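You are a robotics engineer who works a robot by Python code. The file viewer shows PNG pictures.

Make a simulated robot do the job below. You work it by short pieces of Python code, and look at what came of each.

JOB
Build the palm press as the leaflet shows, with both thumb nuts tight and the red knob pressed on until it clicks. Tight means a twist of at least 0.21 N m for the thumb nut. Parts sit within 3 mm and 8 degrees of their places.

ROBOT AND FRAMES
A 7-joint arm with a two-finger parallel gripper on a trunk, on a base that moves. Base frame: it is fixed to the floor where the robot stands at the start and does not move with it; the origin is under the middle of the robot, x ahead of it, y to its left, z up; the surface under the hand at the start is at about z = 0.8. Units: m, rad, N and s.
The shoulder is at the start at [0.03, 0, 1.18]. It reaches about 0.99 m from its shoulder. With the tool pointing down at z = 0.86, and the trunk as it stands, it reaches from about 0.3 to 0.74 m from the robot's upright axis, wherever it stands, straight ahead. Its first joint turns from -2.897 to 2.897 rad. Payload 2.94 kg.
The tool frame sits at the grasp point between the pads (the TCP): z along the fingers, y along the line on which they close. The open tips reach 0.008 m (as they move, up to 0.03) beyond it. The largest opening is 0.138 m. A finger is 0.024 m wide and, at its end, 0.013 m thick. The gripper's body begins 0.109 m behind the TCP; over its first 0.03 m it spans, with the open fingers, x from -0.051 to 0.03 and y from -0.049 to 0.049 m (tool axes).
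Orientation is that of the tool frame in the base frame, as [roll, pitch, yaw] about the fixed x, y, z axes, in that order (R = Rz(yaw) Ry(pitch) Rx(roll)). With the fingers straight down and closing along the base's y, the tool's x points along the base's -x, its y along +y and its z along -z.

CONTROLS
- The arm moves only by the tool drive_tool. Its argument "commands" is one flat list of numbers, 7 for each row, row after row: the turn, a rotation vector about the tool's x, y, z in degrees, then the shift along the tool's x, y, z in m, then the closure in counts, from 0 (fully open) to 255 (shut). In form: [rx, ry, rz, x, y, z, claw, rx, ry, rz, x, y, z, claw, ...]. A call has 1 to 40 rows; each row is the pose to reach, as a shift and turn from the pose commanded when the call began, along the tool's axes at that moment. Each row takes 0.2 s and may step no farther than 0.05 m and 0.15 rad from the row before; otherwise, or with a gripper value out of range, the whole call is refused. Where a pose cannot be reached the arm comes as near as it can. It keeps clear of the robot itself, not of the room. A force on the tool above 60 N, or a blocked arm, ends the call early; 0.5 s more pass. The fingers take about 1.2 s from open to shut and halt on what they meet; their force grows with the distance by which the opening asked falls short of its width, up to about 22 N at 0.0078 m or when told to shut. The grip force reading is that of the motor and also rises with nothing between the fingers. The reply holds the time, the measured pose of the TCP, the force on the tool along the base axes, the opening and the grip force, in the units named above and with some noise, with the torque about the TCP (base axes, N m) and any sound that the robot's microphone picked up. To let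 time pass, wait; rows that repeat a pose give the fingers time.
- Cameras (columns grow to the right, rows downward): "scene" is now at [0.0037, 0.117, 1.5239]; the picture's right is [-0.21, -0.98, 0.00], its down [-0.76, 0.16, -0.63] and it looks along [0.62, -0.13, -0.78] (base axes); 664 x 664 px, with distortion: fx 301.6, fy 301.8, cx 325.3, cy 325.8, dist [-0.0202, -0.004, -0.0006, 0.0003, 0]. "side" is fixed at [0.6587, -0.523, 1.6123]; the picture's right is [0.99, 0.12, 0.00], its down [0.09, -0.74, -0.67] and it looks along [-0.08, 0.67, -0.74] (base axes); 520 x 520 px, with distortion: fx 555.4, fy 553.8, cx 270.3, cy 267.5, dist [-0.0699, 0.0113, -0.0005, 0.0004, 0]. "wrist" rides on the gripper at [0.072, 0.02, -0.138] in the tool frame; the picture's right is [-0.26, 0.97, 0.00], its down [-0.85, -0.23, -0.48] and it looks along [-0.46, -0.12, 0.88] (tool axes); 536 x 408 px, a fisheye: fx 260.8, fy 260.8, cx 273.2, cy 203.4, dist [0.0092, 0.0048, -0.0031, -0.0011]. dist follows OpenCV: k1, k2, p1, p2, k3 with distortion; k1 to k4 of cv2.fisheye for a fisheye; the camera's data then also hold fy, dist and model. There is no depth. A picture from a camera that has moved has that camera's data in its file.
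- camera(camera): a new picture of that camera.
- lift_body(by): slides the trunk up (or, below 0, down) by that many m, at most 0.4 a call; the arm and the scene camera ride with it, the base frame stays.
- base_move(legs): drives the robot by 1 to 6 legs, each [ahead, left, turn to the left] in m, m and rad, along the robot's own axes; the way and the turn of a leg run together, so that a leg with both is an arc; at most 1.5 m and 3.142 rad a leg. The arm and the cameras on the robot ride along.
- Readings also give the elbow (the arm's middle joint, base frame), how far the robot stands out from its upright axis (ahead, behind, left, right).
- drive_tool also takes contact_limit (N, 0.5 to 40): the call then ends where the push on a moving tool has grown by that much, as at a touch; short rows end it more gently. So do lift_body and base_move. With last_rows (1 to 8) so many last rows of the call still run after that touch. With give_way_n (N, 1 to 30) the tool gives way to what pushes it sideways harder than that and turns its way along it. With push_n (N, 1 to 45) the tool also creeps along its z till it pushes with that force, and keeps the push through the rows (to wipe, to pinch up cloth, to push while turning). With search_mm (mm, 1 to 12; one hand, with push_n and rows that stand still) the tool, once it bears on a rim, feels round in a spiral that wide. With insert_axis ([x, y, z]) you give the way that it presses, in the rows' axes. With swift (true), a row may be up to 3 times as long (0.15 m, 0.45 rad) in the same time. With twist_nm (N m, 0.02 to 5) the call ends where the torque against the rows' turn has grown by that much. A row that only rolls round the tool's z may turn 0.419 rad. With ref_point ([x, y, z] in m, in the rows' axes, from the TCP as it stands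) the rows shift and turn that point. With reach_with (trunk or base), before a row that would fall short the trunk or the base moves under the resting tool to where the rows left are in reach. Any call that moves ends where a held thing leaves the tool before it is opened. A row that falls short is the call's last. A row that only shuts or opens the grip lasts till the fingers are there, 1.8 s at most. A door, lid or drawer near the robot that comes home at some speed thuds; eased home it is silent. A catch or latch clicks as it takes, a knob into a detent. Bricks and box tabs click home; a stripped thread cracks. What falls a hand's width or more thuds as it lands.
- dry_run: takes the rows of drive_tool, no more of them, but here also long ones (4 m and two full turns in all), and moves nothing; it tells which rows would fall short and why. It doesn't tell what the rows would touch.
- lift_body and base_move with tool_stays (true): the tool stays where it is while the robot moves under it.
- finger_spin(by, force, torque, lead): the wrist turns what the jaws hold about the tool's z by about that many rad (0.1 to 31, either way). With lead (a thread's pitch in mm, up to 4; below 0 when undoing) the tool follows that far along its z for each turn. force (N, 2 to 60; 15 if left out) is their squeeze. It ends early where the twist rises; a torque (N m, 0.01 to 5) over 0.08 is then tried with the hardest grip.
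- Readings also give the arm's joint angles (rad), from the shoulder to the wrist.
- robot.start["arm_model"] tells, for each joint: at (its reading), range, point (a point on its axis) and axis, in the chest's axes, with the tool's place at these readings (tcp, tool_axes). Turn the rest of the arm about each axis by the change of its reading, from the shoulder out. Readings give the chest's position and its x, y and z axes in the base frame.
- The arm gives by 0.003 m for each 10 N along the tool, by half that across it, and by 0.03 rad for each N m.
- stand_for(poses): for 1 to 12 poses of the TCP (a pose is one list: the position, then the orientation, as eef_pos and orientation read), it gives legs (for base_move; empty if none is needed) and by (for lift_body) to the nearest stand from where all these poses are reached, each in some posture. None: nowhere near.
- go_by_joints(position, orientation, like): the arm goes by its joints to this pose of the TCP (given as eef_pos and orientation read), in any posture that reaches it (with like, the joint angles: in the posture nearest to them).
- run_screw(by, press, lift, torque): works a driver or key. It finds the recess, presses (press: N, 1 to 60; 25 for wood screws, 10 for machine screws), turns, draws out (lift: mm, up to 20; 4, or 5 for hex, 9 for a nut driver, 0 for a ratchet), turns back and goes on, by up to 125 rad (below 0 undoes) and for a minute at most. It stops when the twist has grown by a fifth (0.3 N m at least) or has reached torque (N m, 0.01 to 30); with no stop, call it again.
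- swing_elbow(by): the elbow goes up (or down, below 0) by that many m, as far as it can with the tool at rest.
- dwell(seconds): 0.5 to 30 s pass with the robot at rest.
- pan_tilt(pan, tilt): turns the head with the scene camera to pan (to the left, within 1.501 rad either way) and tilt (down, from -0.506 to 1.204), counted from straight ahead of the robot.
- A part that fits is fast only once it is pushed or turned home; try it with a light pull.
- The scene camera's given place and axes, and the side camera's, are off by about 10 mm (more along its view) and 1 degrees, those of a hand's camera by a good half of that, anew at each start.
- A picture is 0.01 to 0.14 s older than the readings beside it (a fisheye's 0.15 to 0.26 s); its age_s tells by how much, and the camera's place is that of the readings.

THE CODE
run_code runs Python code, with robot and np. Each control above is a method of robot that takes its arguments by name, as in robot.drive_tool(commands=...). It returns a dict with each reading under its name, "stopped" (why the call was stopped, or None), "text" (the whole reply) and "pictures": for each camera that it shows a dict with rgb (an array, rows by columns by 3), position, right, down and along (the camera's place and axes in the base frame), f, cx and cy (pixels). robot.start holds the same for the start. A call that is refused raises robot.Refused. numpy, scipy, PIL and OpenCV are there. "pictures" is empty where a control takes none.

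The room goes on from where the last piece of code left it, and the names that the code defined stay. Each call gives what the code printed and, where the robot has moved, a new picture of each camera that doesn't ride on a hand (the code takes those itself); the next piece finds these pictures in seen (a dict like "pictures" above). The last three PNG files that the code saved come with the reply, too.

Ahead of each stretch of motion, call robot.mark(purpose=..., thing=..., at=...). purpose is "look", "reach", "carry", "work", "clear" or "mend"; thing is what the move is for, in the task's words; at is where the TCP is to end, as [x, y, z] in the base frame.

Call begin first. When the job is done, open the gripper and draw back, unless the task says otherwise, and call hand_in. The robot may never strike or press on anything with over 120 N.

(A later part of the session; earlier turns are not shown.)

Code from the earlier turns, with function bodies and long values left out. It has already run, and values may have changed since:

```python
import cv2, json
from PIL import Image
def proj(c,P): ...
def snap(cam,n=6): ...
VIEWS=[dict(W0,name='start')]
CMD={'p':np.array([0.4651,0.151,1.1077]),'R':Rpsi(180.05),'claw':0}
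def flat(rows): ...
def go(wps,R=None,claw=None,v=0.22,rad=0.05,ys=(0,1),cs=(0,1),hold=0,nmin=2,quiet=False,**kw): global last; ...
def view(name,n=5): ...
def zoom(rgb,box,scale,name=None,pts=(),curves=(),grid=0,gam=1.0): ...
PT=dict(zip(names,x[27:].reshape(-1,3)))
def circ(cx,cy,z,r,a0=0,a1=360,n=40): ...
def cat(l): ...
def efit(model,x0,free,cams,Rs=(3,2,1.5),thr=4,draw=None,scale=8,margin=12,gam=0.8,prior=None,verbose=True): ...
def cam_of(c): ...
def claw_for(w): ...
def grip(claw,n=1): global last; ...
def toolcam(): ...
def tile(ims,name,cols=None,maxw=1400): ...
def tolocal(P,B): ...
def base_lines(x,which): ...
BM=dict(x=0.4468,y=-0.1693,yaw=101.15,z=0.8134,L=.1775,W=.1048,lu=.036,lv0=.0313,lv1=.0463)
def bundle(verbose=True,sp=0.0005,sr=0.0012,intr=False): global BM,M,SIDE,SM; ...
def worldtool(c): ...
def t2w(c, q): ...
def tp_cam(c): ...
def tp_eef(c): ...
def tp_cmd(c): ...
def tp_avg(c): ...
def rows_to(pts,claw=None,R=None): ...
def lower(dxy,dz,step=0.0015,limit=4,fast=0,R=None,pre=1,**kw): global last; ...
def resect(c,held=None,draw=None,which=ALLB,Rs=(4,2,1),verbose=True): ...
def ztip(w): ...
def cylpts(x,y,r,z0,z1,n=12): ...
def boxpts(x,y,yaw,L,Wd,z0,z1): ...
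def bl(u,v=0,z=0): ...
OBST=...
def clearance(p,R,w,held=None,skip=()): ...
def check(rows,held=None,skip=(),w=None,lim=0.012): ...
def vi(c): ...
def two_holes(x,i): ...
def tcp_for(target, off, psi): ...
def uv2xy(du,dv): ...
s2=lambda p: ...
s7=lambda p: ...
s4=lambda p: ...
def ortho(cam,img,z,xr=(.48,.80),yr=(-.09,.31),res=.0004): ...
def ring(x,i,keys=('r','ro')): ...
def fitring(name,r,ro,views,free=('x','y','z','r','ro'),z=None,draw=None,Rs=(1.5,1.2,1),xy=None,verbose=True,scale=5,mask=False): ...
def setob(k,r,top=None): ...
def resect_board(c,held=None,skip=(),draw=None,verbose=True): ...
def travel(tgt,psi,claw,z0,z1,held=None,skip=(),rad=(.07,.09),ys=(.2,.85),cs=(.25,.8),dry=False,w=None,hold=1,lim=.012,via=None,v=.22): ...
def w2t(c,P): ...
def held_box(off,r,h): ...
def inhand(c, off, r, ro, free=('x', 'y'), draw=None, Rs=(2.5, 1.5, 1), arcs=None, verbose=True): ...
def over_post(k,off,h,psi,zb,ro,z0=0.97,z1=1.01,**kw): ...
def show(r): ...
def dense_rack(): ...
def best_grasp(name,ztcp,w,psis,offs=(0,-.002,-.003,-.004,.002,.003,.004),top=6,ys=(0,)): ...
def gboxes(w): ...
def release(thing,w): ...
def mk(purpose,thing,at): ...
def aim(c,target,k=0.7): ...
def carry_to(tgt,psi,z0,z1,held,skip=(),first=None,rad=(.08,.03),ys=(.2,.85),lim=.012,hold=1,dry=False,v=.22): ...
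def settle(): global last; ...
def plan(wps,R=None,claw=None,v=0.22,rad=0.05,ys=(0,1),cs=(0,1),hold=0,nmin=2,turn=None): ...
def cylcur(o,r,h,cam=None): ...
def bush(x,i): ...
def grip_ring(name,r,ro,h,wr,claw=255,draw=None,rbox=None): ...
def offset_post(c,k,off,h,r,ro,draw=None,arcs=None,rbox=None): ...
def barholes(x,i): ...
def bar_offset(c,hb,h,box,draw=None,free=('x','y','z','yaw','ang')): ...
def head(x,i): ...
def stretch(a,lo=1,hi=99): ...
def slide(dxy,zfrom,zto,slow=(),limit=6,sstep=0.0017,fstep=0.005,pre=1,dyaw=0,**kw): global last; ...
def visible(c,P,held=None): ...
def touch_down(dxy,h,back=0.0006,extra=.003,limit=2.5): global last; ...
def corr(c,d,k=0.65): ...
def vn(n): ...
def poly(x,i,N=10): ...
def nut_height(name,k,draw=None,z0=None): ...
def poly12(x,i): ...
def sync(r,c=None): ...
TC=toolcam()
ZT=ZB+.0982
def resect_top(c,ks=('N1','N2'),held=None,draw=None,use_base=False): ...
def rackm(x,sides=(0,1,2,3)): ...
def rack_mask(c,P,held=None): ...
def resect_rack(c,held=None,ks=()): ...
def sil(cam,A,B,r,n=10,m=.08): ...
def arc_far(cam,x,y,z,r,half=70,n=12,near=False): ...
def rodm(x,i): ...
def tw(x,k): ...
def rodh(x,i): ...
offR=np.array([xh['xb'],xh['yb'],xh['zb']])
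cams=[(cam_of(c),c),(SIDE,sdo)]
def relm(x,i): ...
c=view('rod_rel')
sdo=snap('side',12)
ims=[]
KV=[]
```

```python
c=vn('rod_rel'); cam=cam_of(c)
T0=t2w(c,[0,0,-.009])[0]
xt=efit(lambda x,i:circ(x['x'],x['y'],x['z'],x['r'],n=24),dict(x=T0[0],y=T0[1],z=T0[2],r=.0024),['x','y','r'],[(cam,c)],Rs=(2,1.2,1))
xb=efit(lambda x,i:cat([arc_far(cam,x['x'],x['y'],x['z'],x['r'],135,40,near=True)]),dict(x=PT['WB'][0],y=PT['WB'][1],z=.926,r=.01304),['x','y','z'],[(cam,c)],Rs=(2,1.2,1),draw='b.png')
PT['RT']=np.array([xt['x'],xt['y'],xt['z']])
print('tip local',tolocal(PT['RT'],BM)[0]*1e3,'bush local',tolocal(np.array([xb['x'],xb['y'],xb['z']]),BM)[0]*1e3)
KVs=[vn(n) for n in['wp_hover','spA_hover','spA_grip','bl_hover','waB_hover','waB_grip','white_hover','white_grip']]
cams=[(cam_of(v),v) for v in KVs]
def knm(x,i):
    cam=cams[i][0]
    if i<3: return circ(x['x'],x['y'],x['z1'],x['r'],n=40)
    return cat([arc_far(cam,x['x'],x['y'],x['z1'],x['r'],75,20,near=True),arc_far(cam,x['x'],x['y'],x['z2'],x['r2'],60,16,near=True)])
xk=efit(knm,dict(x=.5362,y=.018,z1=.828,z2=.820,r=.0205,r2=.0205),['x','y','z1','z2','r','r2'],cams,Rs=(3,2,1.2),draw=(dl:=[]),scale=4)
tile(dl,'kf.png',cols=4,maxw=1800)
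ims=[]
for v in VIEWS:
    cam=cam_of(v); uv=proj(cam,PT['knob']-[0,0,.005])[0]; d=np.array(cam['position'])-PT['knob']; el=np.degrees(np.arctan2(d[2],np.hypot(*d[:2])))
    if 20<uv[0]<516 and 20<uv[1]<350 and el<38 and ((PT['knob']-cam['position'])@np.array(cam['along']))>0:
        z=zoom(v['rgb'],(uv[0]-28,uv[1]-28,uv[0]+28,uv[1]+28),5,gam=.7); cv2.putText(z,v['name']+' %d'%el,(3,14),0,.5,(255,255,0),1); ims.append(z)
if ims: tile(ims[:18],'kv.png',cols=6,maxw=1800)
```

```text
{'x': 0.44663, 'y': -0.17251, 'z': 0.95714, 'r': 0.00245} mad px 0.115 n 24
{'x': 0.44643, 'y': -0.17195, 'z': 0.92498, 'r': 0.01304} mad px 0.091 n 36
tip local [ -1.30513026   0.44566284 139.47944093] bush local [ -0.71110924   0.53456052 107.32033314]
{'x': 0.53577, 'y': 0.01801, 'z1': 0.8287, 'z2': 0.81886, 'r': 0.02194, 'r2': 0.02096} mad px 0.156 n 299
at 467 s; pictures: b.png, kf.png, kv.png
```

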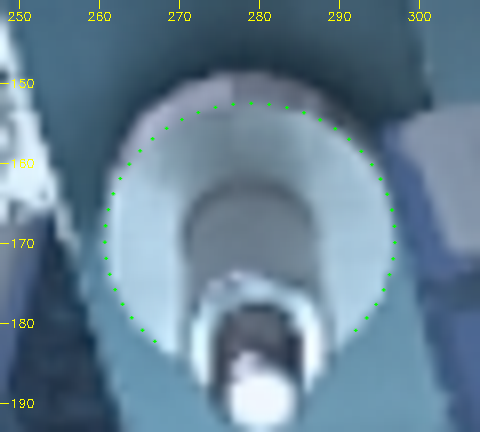

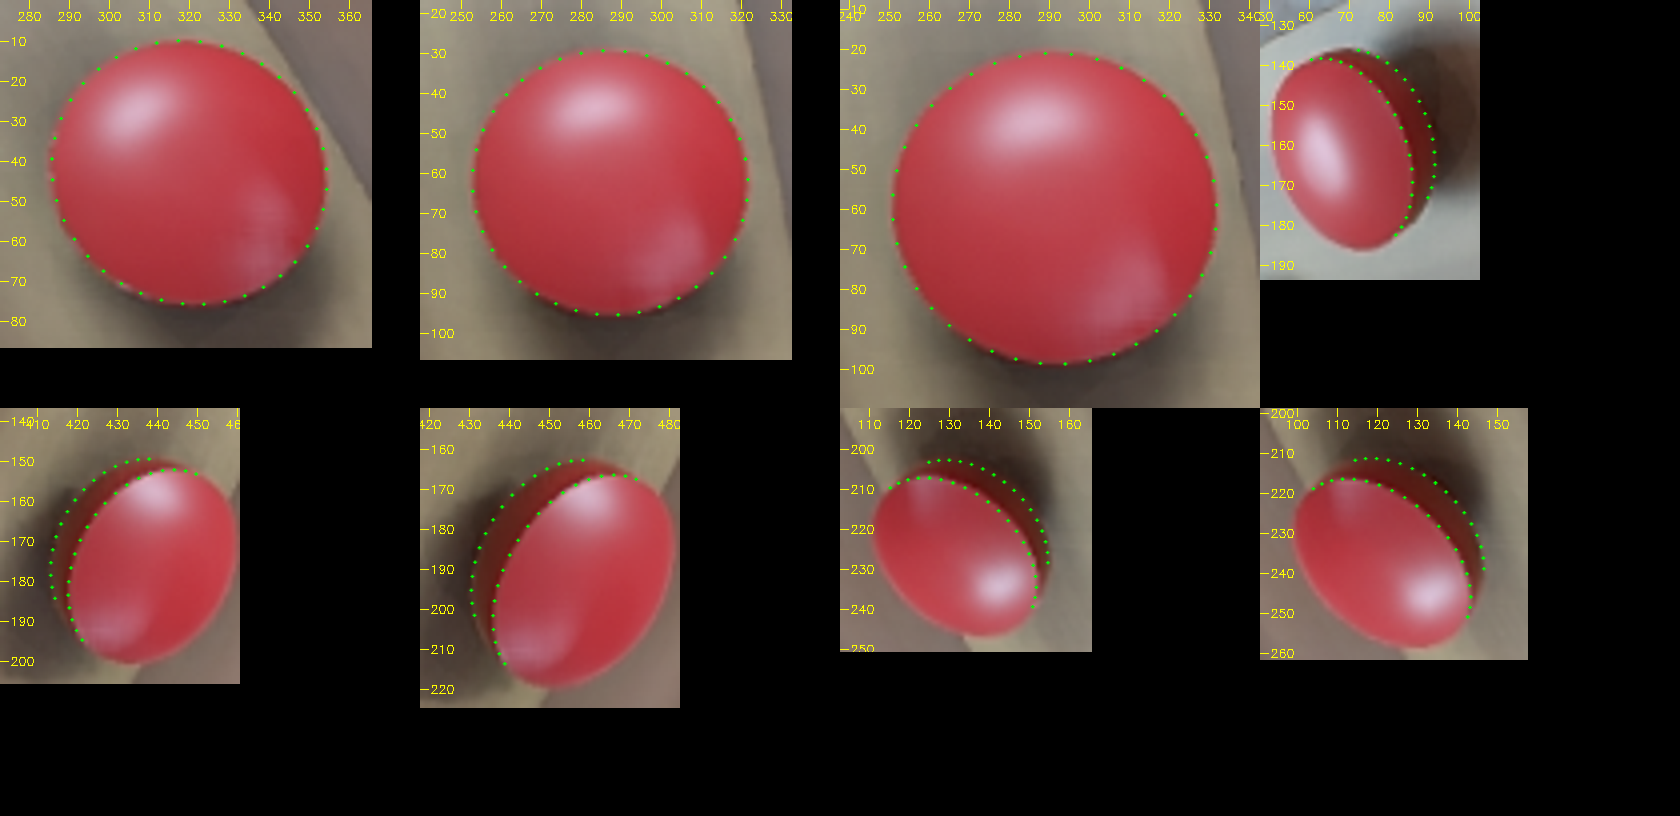

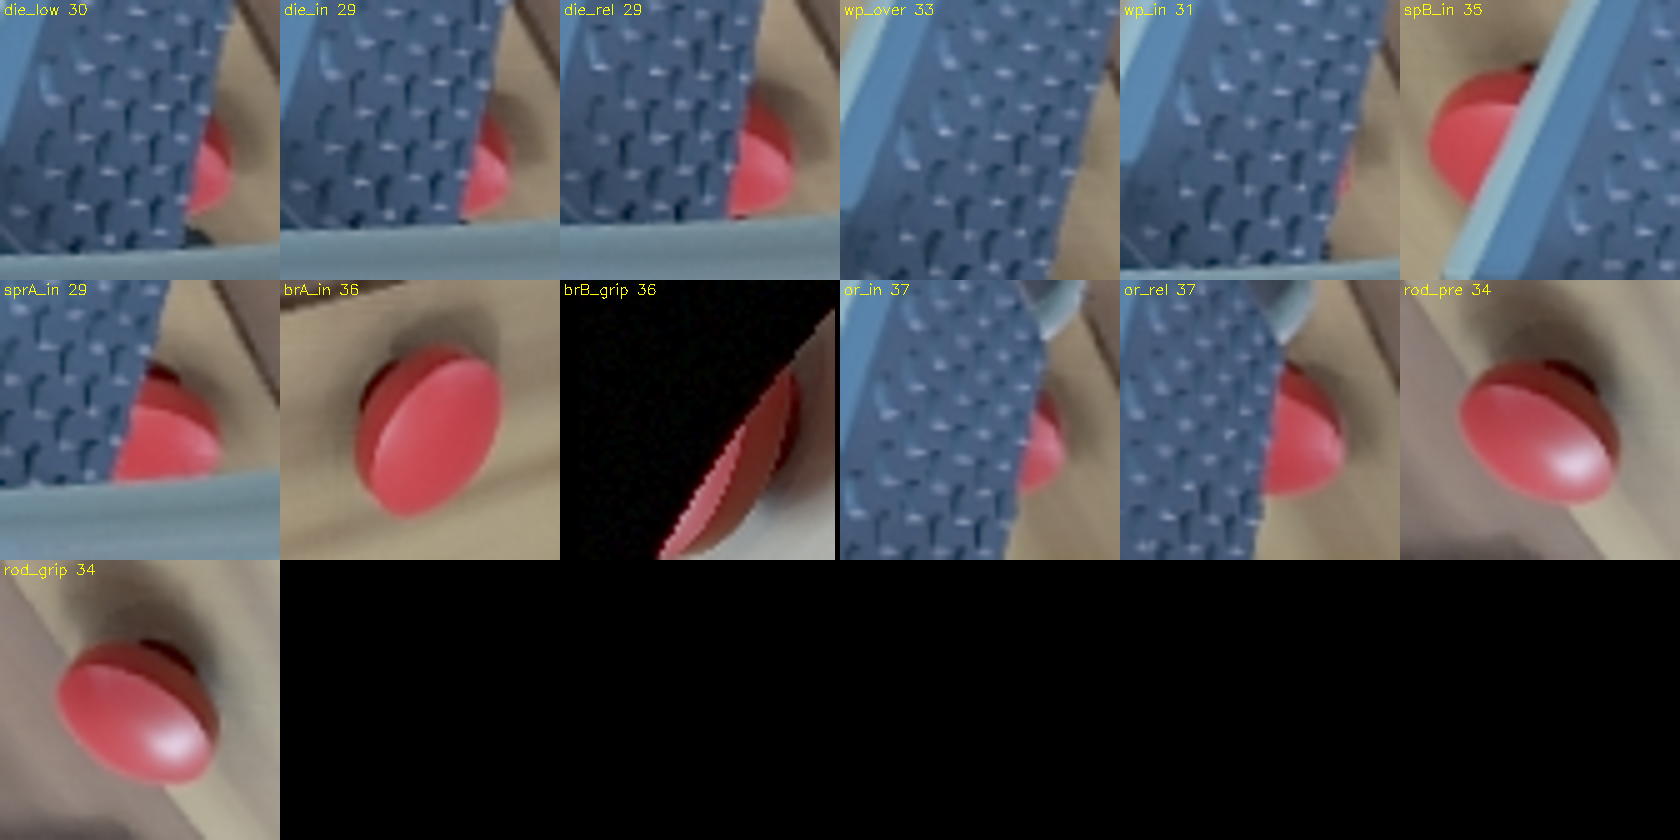

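```python
OBST['rod']=np.vstack([circ(*PT['RT'][:2],z,r_,n=12)[0] for z,r_ in((.930,.006),(.936,.006),(.942,.006),(.948,.006),(.953,.0036),(.957,.0036))])
PT['knob']=np.array([xk['x'],xk['y'],xk['z1']])
tgt=[xk['x']+.0003,xk['y']-.0008,.872]
b=travel(tgt,101,claw_for(.062),1.012,.96,rad=(.035,.08),cs=(.1,.6),dry=True,lim=.04)
mk('reach','red knob',[tgt[0],tgt[1],.844])
r=travel(tgt,101,claw_for(.062),1.012,.96,rad=(.035,.08),cs=(.1,.6))
c=view('knob_hover')
def kfit(c,x0,free=('x','y'),cam=None,draw=None,top=True):
    cam=cam or cam_of(c)
    return efit(lambda x,i:cat([circ(x['x'],x['y'],x['z1'],x['r'],n=60)]),x0,list(free),[(cam,c)],Rs=(4,2,1.2),draw=draw,scale=8)
k1=kfit(c,xk,('x','y','z1'),draw='k1.png')
print('knob in tool',w2t(c,[k1['x'],k1['y'],k1['z1']])*1e3)
```

```text
near: {'post1': (np.float64(31.7), 4.25), 'post2': (np.float64(38.7), 0.0), 'knob': (np.float64(14.8), 12.0), 'top': (np.float64(19.5), 0.0), 'wa2': (np.float64(28.1), 0.0), 'wa1': (np.float64(25.4), 4.5), 'wb': (np.float64(9.4), 0.0), 'rod': (np.float64(7.7), 0.0)} rows 12
near: {'wb': (np.float64(9.4), 0.0), 'rod': (np.float64(7.7), 0.0)} rows 12
t 469.8 pos [0.5375, 0.0176, 0.8711] ori [-3.141, 0.002, 1.76] F [1.1, -1.1, -0.7] M [0.01, 0.04, -0.01] w 0.0616 gf 0.1 stop None
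   n 13 meas-cmd mm [ 1.4  0.4 -0.9] rot mrad [-2.1  0.2 -2.8]
{'x': 0.53647, 'y': 0.01748, 'z1': 0.82831, 'z2': 0.81886, 'r': 0.02194, 'r2': 0.02096} mad px 0.099 n 59
knob in tool [ -0.20008002   0.16666348 -43.55931023]
at 470 s; pictures: scene, side, k1.png
```

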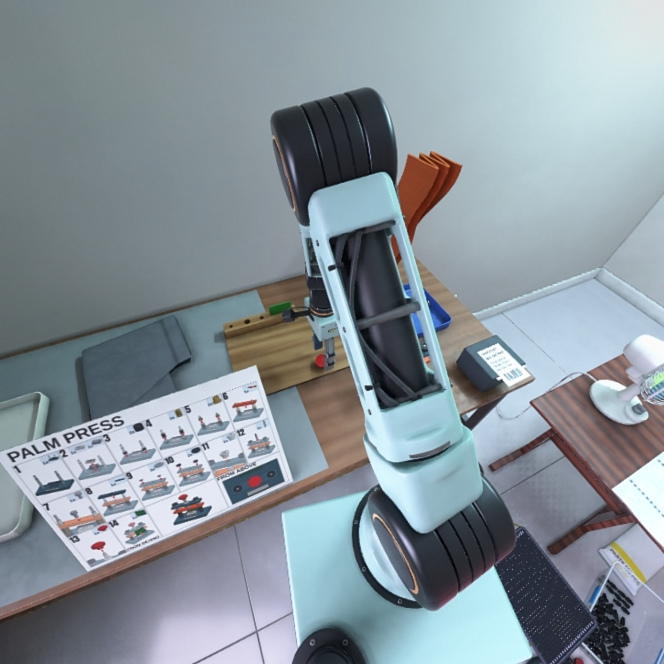

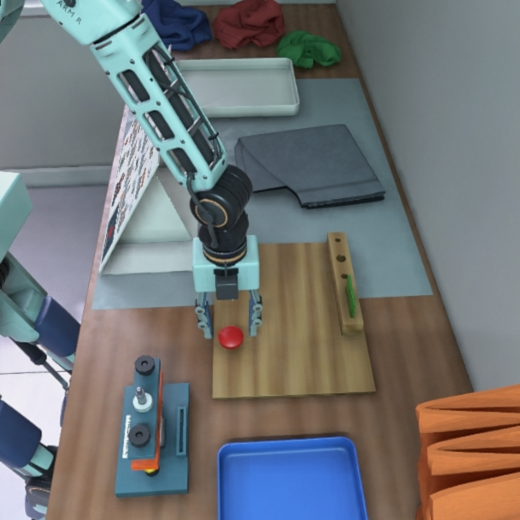

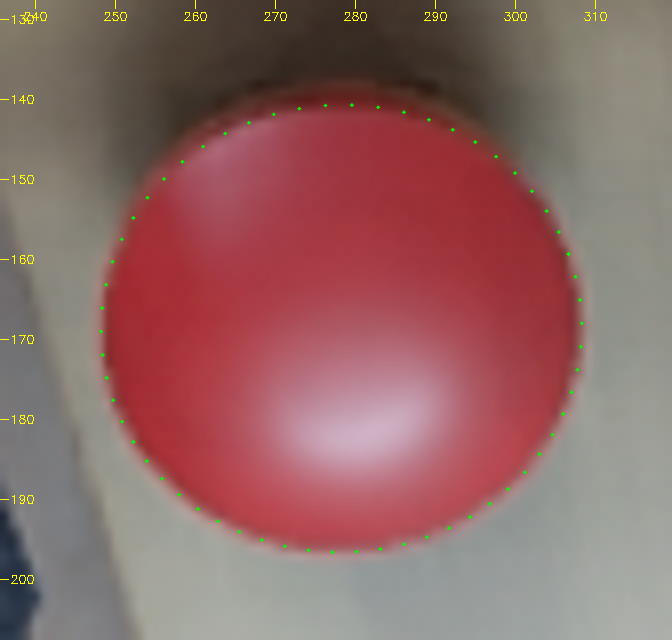

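```python
t=CMD['p']+[0,0,-.0285]
mk('reach','red knob',t)
r=go([t],claw=claw_for(.056),v=.1,hold=1)
r=grip(255)
c=view('knob_grip')
q=dict(x=0,y=0,z1=-.015,z2=-.0245,r=.02194,r2=.02096)
def kin(c,q,free=('x','y','z1'),draw=None):
    def m(x,i): return cat([circ(x['x'],x['y'],x['z1'],x['r'],-62,52,n=26),circ(x['x'],x['y'],x['z1'],x['r'],120,240,n=26)])
    return efit(m,q,list(free),[(TC,c)],Rs=(3,2,1.2),draw=draw,scale=8,margin=20)
q1=kin(c,q,draw='k1.png')
```

```text
t 470.8 pos [0.5358, 0.0197, 0.843] ori [-3.141, -0.001, 1.762] F [0.0, 0.7, 0.1] M [-0.02, 0.0, 0.02] w 0.0557 gf 0.2 stop None
   n 4 meas-cmd mm [-0.3  2.5 -0.5] rot mrad [ 0.9  0.8 -0.8]
t 471.7 pos [0.5358, 0.0195, 0.8431] ori [-3.141, -0.001, 1.762] F [-0.4, 0.1, -0.2] M [-0.03, -0.01, -0.01] w 0.0431 gf 21.9 stop None
  >> mean force: [-0.02, 0.06, 0.13]
{'x': -0.00128, 'y': 4e-05, 'z1': -0.01455, 'z2': -0.0245, 'r': 0.02194, 'r2': 0.02096} mad px 0.107 n 48
at 472 s; pictures: scene, side, k1.png
```

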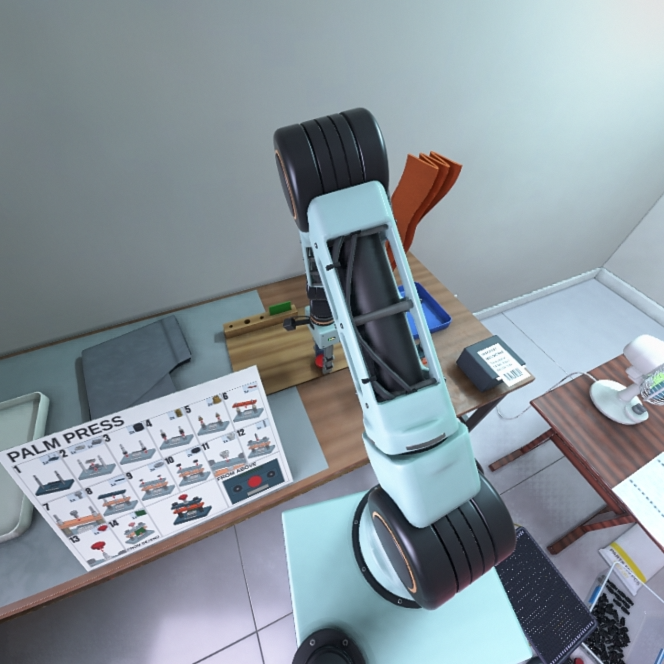

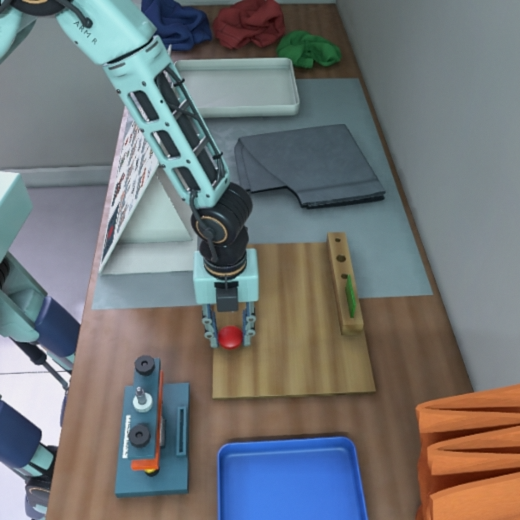

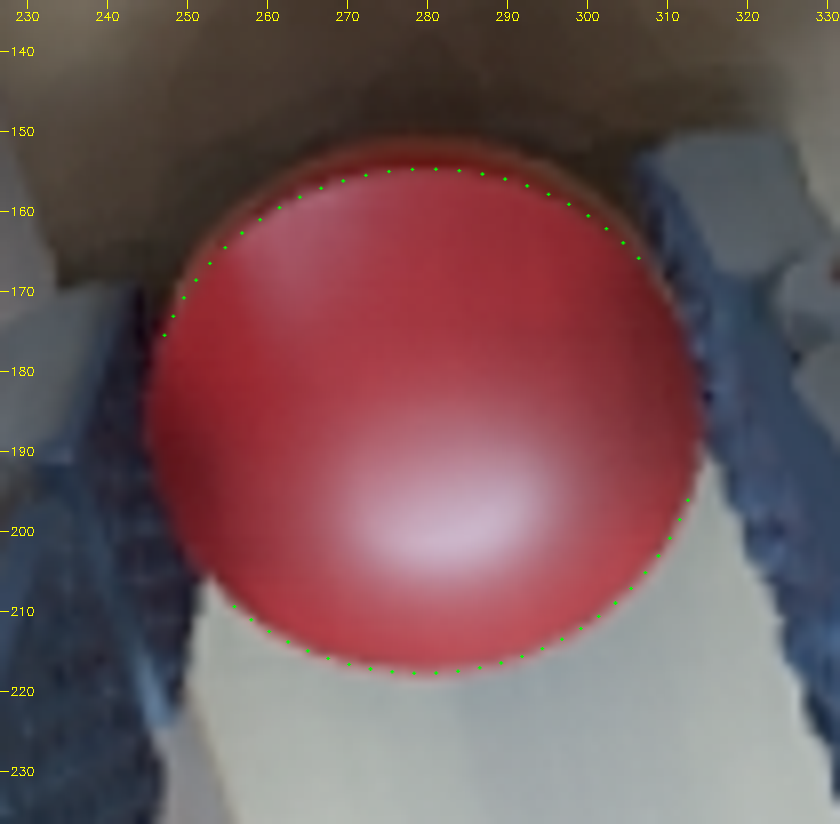

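```python
OBST.pop('knob',None)
offK=np.array([q1['x'],q1['y'],q1['z1']-.0229])
TIP=np.array([*np.ravel(bl(-.0011,.00045))[:2],.9565]); print(TIP)
t=tcp_for(TIP+[0,0,.004],offK,101)-[-.0003,.0009,0]; print(t)
hbK=held_box([offK[0],offK[1],-.008],.022,.0295)
mk('carry','red knob',[t[0],t[1],.985])
r=carry_to(t,101,.99,1.022,hbK,rad=(.09,.022),hold=1)
c=view('knob_over'); q2=kin(c,q1)
Image.fromarray(c['rgb']).resize((1340,1020),Image.BICUBIC).save('wr.png')
sdo=snap('side',12); sco=snap('scene',12)
tile([zoom(sdo['rgb'],(105,345,175,445),9,gam=.8,grid=10),zoom(sco['rgb'],(375,315,435,385),13,gam=.8,grid=10)],'ro.png',maxw=1800)
```

```text
[ 0.44658444 -0.17231405  0.9565    ]
[ 0.44667687 -0.17195504  0.99795183]
near: {'rod': (np.float64(3.5), 12.0)} rows 12
t 474.4 pos [0.447, -0.171, 0.9984] ori [-3.141, -0.001, 1.762] F [0.7, 0.6, 0.0] M [-0.01, -0.02, 0.05] w 0.0431 gf 21.6 stop None
{'x': -0.00107, 'y': -0.0001, 'z1': -0.01412, 'z2': -0.0245, 'r': 0.02194, 'r2': 0.02096} mad px 0.158 n 42
at 474 s; pictures: scene, side, wr.png, ro.png
```

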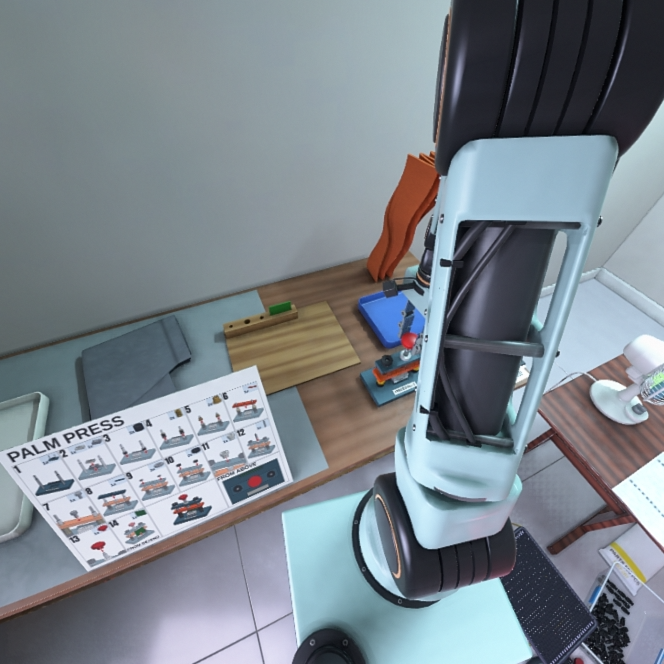

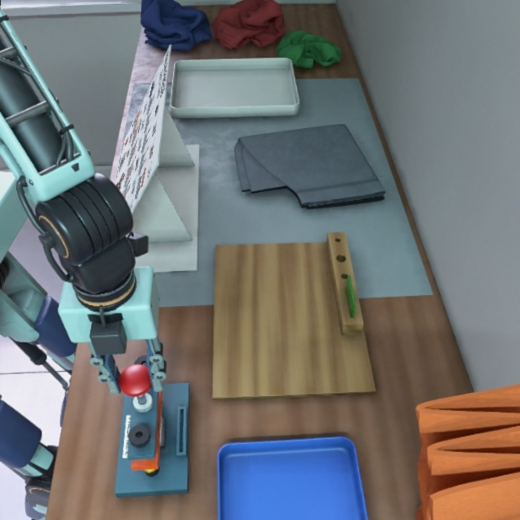

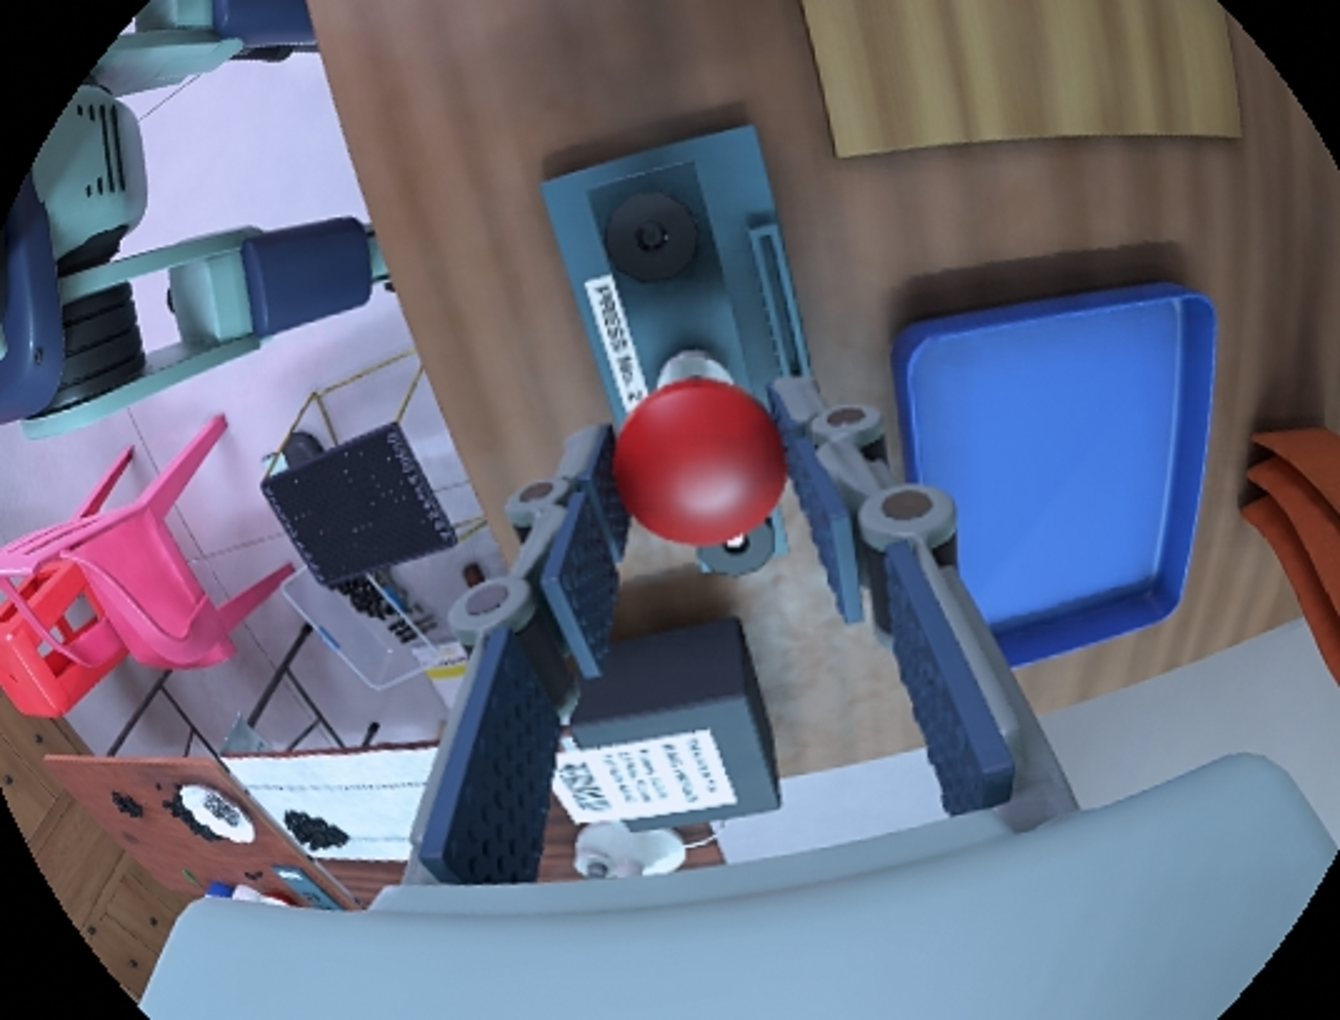

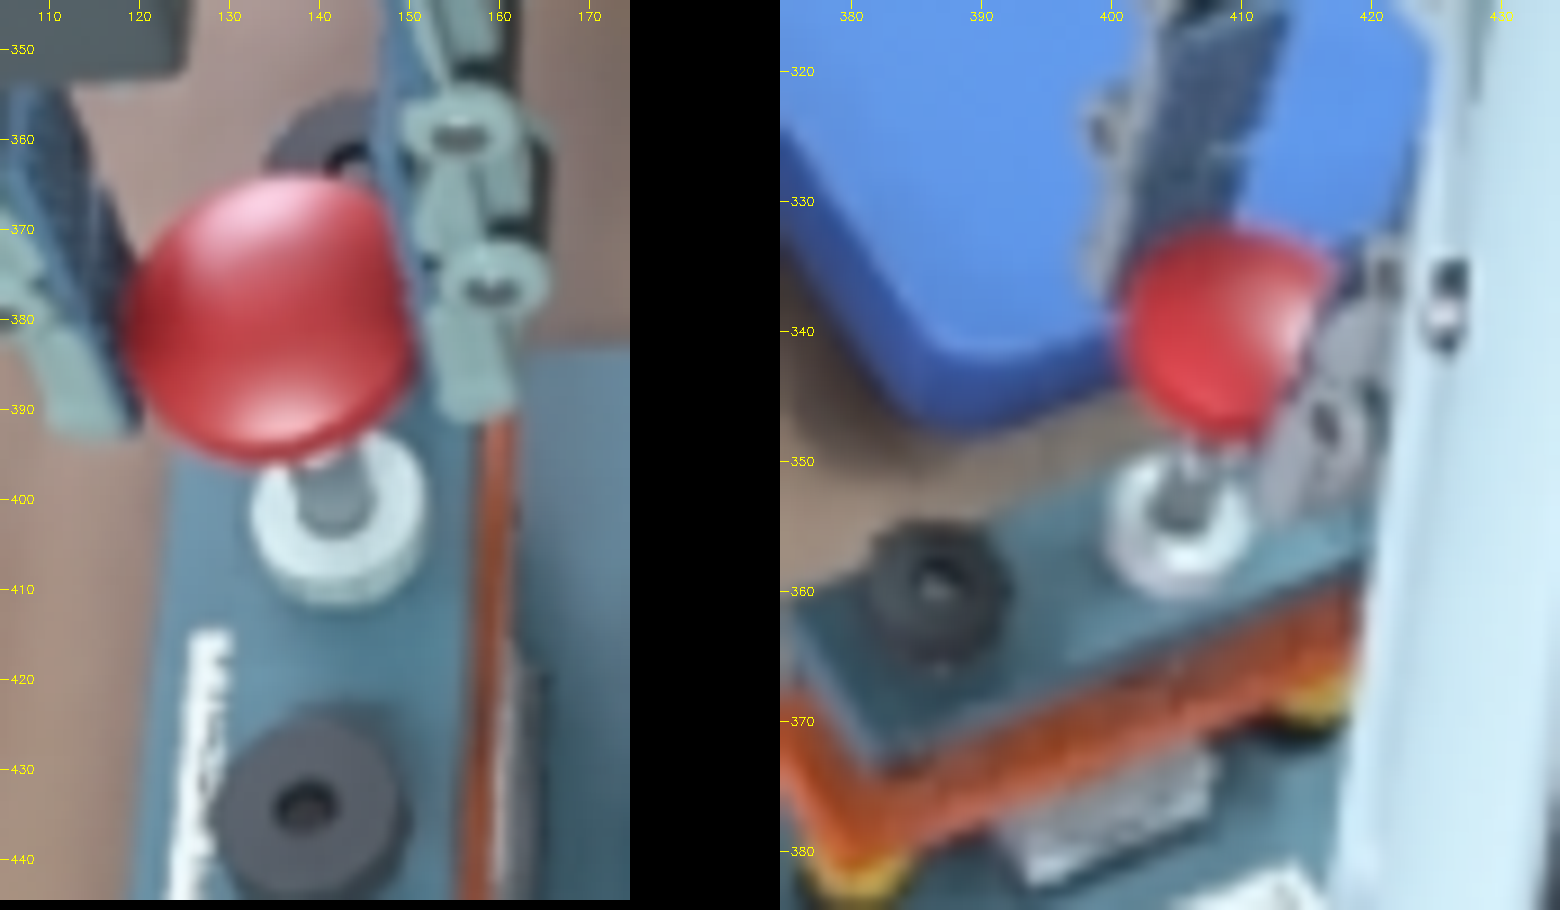

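```python
c=vn('knob_over'); c.pop('dp',None); dl=[]; res={}
for n in('rod_rel','rod_over','knob_over'):
    v=vn(n); cam=cam_of(v)
    a=efit(lambda x,i:circ(x['x'],x['y'],x['z'],x['r'],n=60),dict(x=PT['N1'][0],y=PT['N1'][1],z=.933,r=.0140),['x','y','r'],[(cam,v)],Rs=(3,2,1.5),draw=dl,scale=6,thr=2,verbose=False)
    h=efit(lambda x,i:circ(x['x'],x['y'],x['z'],x['r'],n=30),dict(x=a['x'],y=a['y'],z=.933,r=.0045),['x','y','r'],[(cam,v)],Rs=(2,1.5,1),thr=2,verbose=False)
    b=efit(lambda x,i:arc_far(cam,x['x'],x['y'],x['z'],x['r'],70,24,near=True),dict(x=PT['WB'][0]+a['x']-PT['N1'][0],y=PT['WB'][1]+a['y']-PT['N1'][1],z=ZT,r=.01304),['x','y'],[(cam,v)],Rs=(1.5,1.2,1),draw=dl,scale=6,thr=2,verbose=False)
    res[n]=[np.array([k['x'],k['y']]) for k in(a,h,b)]
    print(n,[np.round(tolocal(np.array([k['x'],k['y'],k['z']]),BM)[0]*1e3,2) for k in(a,h,b)],a['r'],h['r'])
tile(dl,'n.png',cols=6,maxw=1800)
dN=res['rod_rel'][0]-res['knob_over'][0]; print('dN',dN*1e3,'dh',(res['rod_rel'][1]-res['knob_over'][1])*1e3,'db',(res['rod_rel'][2]-res['knob_over'][2])*1e3)
c['dp']=np.r_[dN,0,0,0,0]
S=t2w(c,offK)[0]; print('stem bottom local',tolocal(S,BM)[0]*1e3,'tip',tolocal(TIP,BM)[0]*1e3,'tcp-cmd',(worldtool(c)[0]-c['cmd']['p'])*1e3)
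```

```text
rod_rel [array([ 54.1 ,   0.25, 115.34]), array([ 53.95,   0.69, 115.34]), array([-0.7,  0.6, 98.2])] 0.014107840911783673 0.003962562678376846
rod_over [array([ 54.56,   0.32, 115.34]), array([ 54.83,   0.32, 115.34]), array([-0.61,  0.33, 98.2 ])] 0.014299437061920897 0.004762334582851342
knob_over [array([ 54.56,   0.68, 115.34]), array([ 54.83,   0.46, 115.34]), array([ 0.18,  0.36, 98.2 ])] 0.013735639795033188 0.004299408746591903
dN [ 0.50531499 -0.36678591] dh [-0.06807138 -0.90535128] db [-0.0642503  -0.90859057]
stem bottom local [ -1.01022361   0.08030461 142.38774407] tip [ -1.1          0.45       138.83740897] tcp-cmd [ 0.11756696  1.01498618 -0.44789065]
at 474 s; pictures: n.png
```

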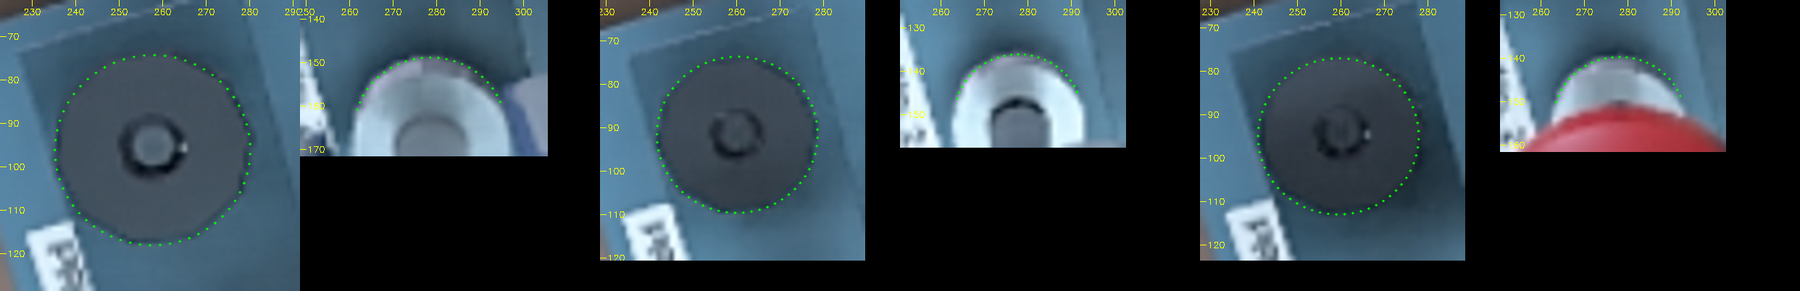

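```python
zK0=CMD['p'][2]
mk('carry','red knob',CMD['p']-[0,0,.012])
r=slide([0,0],.0036,-.011,slow=((.004,-.012),),limit=2.5,pre=0,sstep=.0016)
print(r['text'])
c=view('knob_on'); q3=kin(c,q1)
sdo=snap('side',12); sco=snap('scene',12)
tile([zoom(sdo['rgb'],(105,345,175,445),9,gam=.8,grid=10),zoom(sco['rgb'],(375,315,435,385),13,gam=.8,grid=10)],'ro.png',maxw=1800)
```

```text
t 476.8 pos [0.4478, -0.1702, 0.9869] ori [-3.141, -0.001, 1.762] F [-1.1, 0.6, -0.2] M [-0.01, 0.02, 0.01] w 0.0431 gf 21.7 stop stopped in row 10: the force on the tool changed by as much as was asked
  >> heard: snap
   went down mm 11.5 of 14.6 rows 10
time_s: 476.8
eef_pos: [0.4478, -0.1702, 0.9869]
orientation: [-3.141, -0.001, 1.762]
wrist_force: [-1.1, 0.6, -0.2]
moment: [-0.01, 0.02, 0.01]
grip_width: 0.0431
finger_force: 21.7
joint angles: [0.056, 0.365, -0.445, 2.131, 0.241, 0.695, 0.716]
elbow: [0.245, -0.0241, 1.5051]
joints allow a turn about the tool's z of: [2.967, -4.887]
trunk travel left (down, up): [-0.401, 0.053]
robot x, y, heading: [0.0631, -0.0009, 0.001]
stands out: [0.442, 0.283, 0.283, 0.283]
chest position: [0.0596, 0.0006, 1.18]
chest axes: [[1.0, -0.001, 0.0], [0.001, 1.0, 0.0], [0.0, 0.0, 1.0]]
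head pan, tilt: [-0.213, 0.89]
heard: snap
stopped in row 10: the force on the tool changed by as much as was asked; the commanded pose now lies on the row's line, as far along as the tool got
{'x': -0.00106, 'y': -0.00015, 'z1': -0.01405, 'z2': -0.0245, 'r': 0.02194, 'r2': 0.02096} mad px 0.151 n 42
at 477 s; pictures: scene, side, ro.png
```

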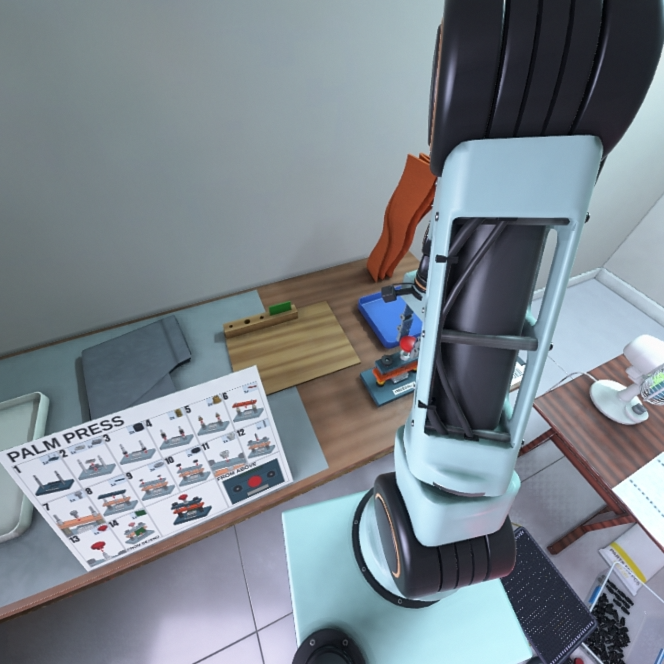

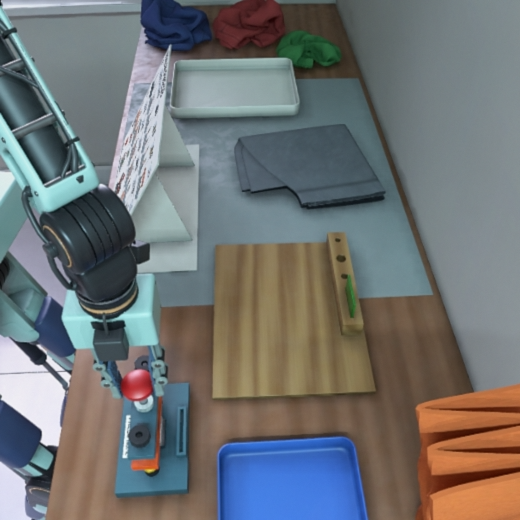

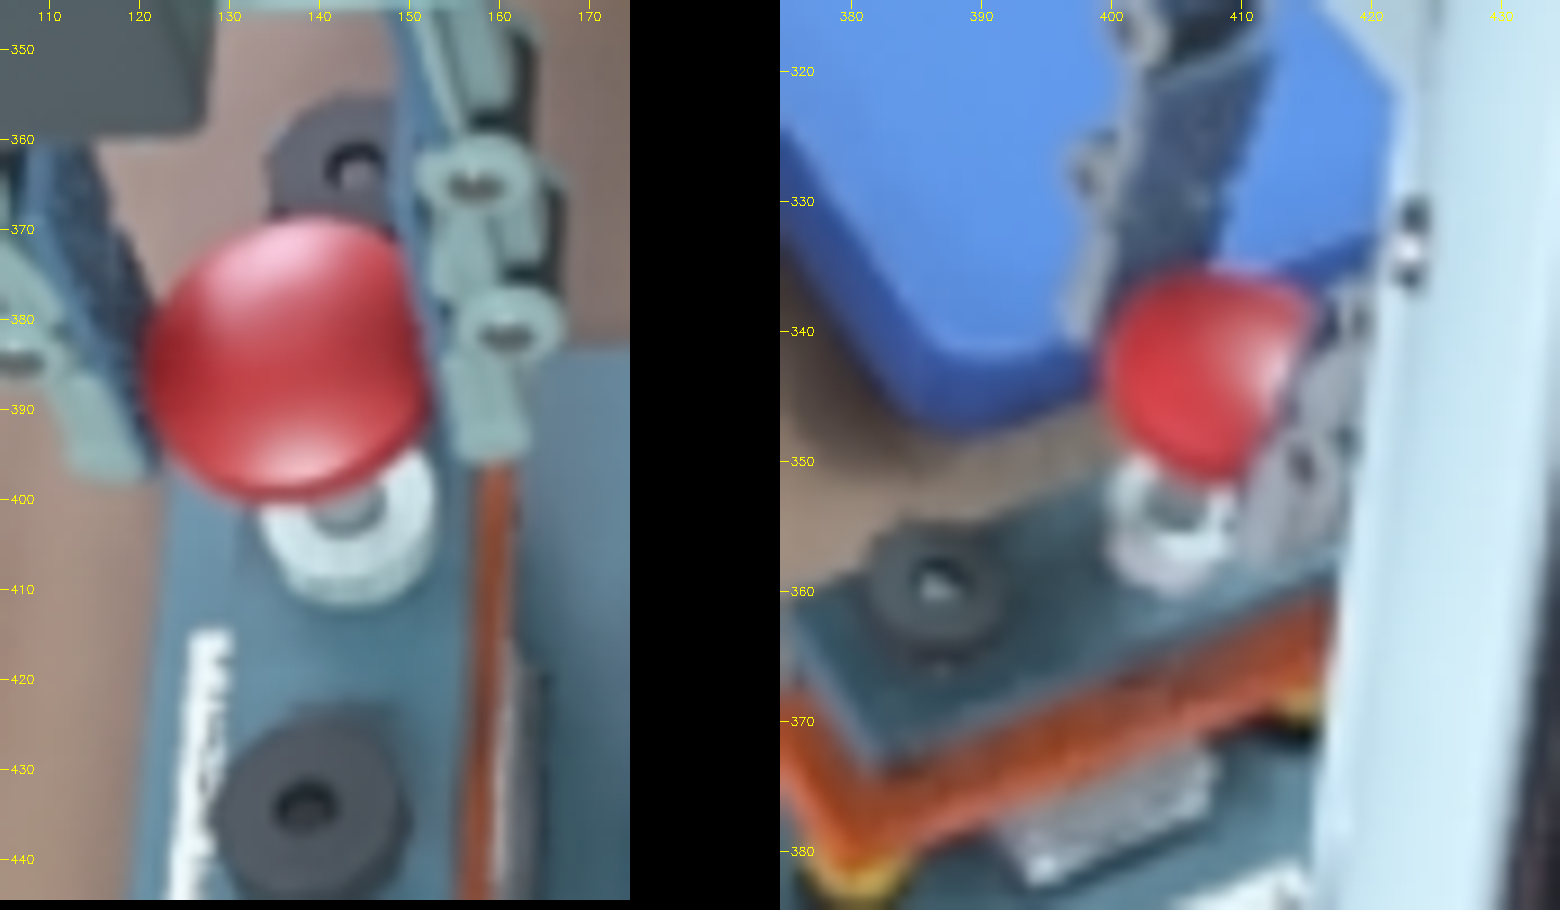

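```python
zrest=CMD['p'][2]; p0=CMD['p']+[-.0006,-.0002,0]
mk('work','red knob',p0-[0,0,.0045])
pts=[p0-[0,0,d] for d in(.0015,.003,.0045,.0045,.0045)]
r=robot.drive_tool(commands=flat(rows_to(pts)),contact_limit=15); last=r; show(r)
CMD['p']=pts[-1] if r['stopped'] is None else np.array([p0[0],p0[1],r['eef_pos'][2]])
c=view('knob_press'); q4=kin(c,q1); sdp=snap('side',12); scp=snap('scene',12)
tile([zoom(sdp['rgb'],(105,345,175,485),7,gam=.8,grid=10),zoom(sco['rgb'],(370,325,425,395),13,gam=.8,grid=10),zoom(scp['rgb'],(370,325,425,395),13,gam=.8,grid=10)],'ro.png',maxw=1900)
```

```text
t 478.0 pos [0.4471, -0.1713, 0.9863] ori [3.141, -0.001, 1.762] F [-1.2, 0.8, 8.1] M [0.03, 0.06, -0.02] w 0.0431 gf 21.3 stop None
  >> mean force: [-0.49, 0.53, 7.69]
{'x': -0.00108, 'y': -0.00014, 'z1': -0.01408, 'z2': -0.0245, 'r': 0.02194, 'r2': 0.02096} mad px 0.162 n 42
at 478 s; pictures: scene, side, ro.png
```

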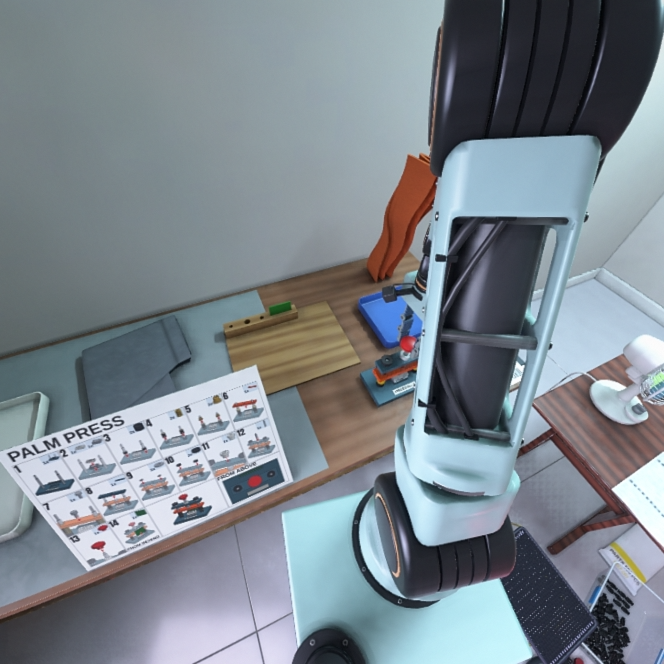

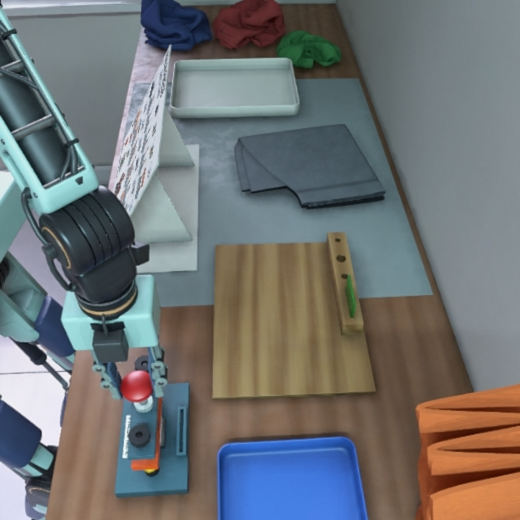

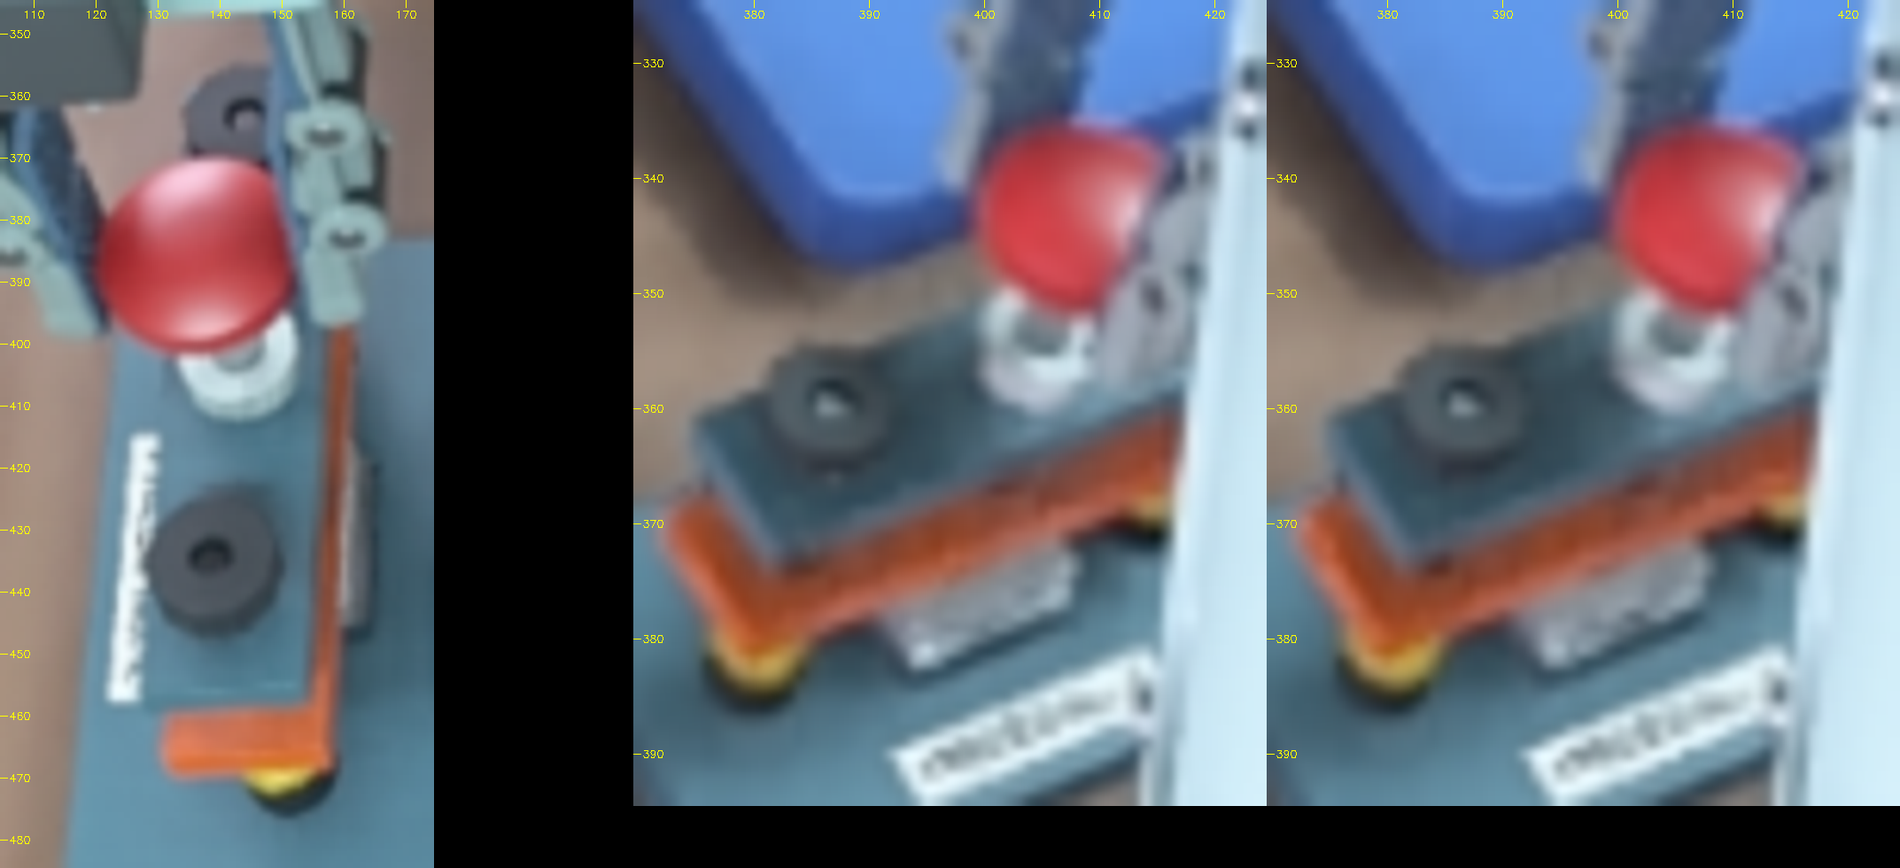

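```python
p1=np.array([p0[0],p0[1],zrest+.0045])
mk('work','red knob',p1)
pts=[p1-[0,0,d] for d in(.006,.003,.001)]+[p1]*8
r=robot.drive_tool(commands=flat(rows_to(pts))); last=r; show(r); CMD['p']=p1
c=view('knob_pull'); q5=kin(c,q1); sdl=snap('side',12); scl=snap('scene',12)
tile([zoom(sdl['rgb'],(112,355,168,425),12,gam=.8,grid=10),zoom(scl['rgb'],(380,325,425,375),16,gam=.8,grid=10)],'ro.png',maxw=1900)
```

```text
t 480.3 pos [0.4474, -0.173, 0.9899] ori [-3.141, -0.001, 1.762] F [0.3, 1.0, -0.3] M [-0.01, 0.02, 0.02] w 0.0431 gf 21.9 stop None
  >> mean force: [0.08, -0.12, -0.88]
{'x': -0.00107, 'y': -0.00014, 'z1': -0.01407, 'z2': -0.0245, 'r': 0.02194, 'r2': 0.02096} mad px 0.153 n 42
at 480 s; pictures: scene, side, ro.png
```

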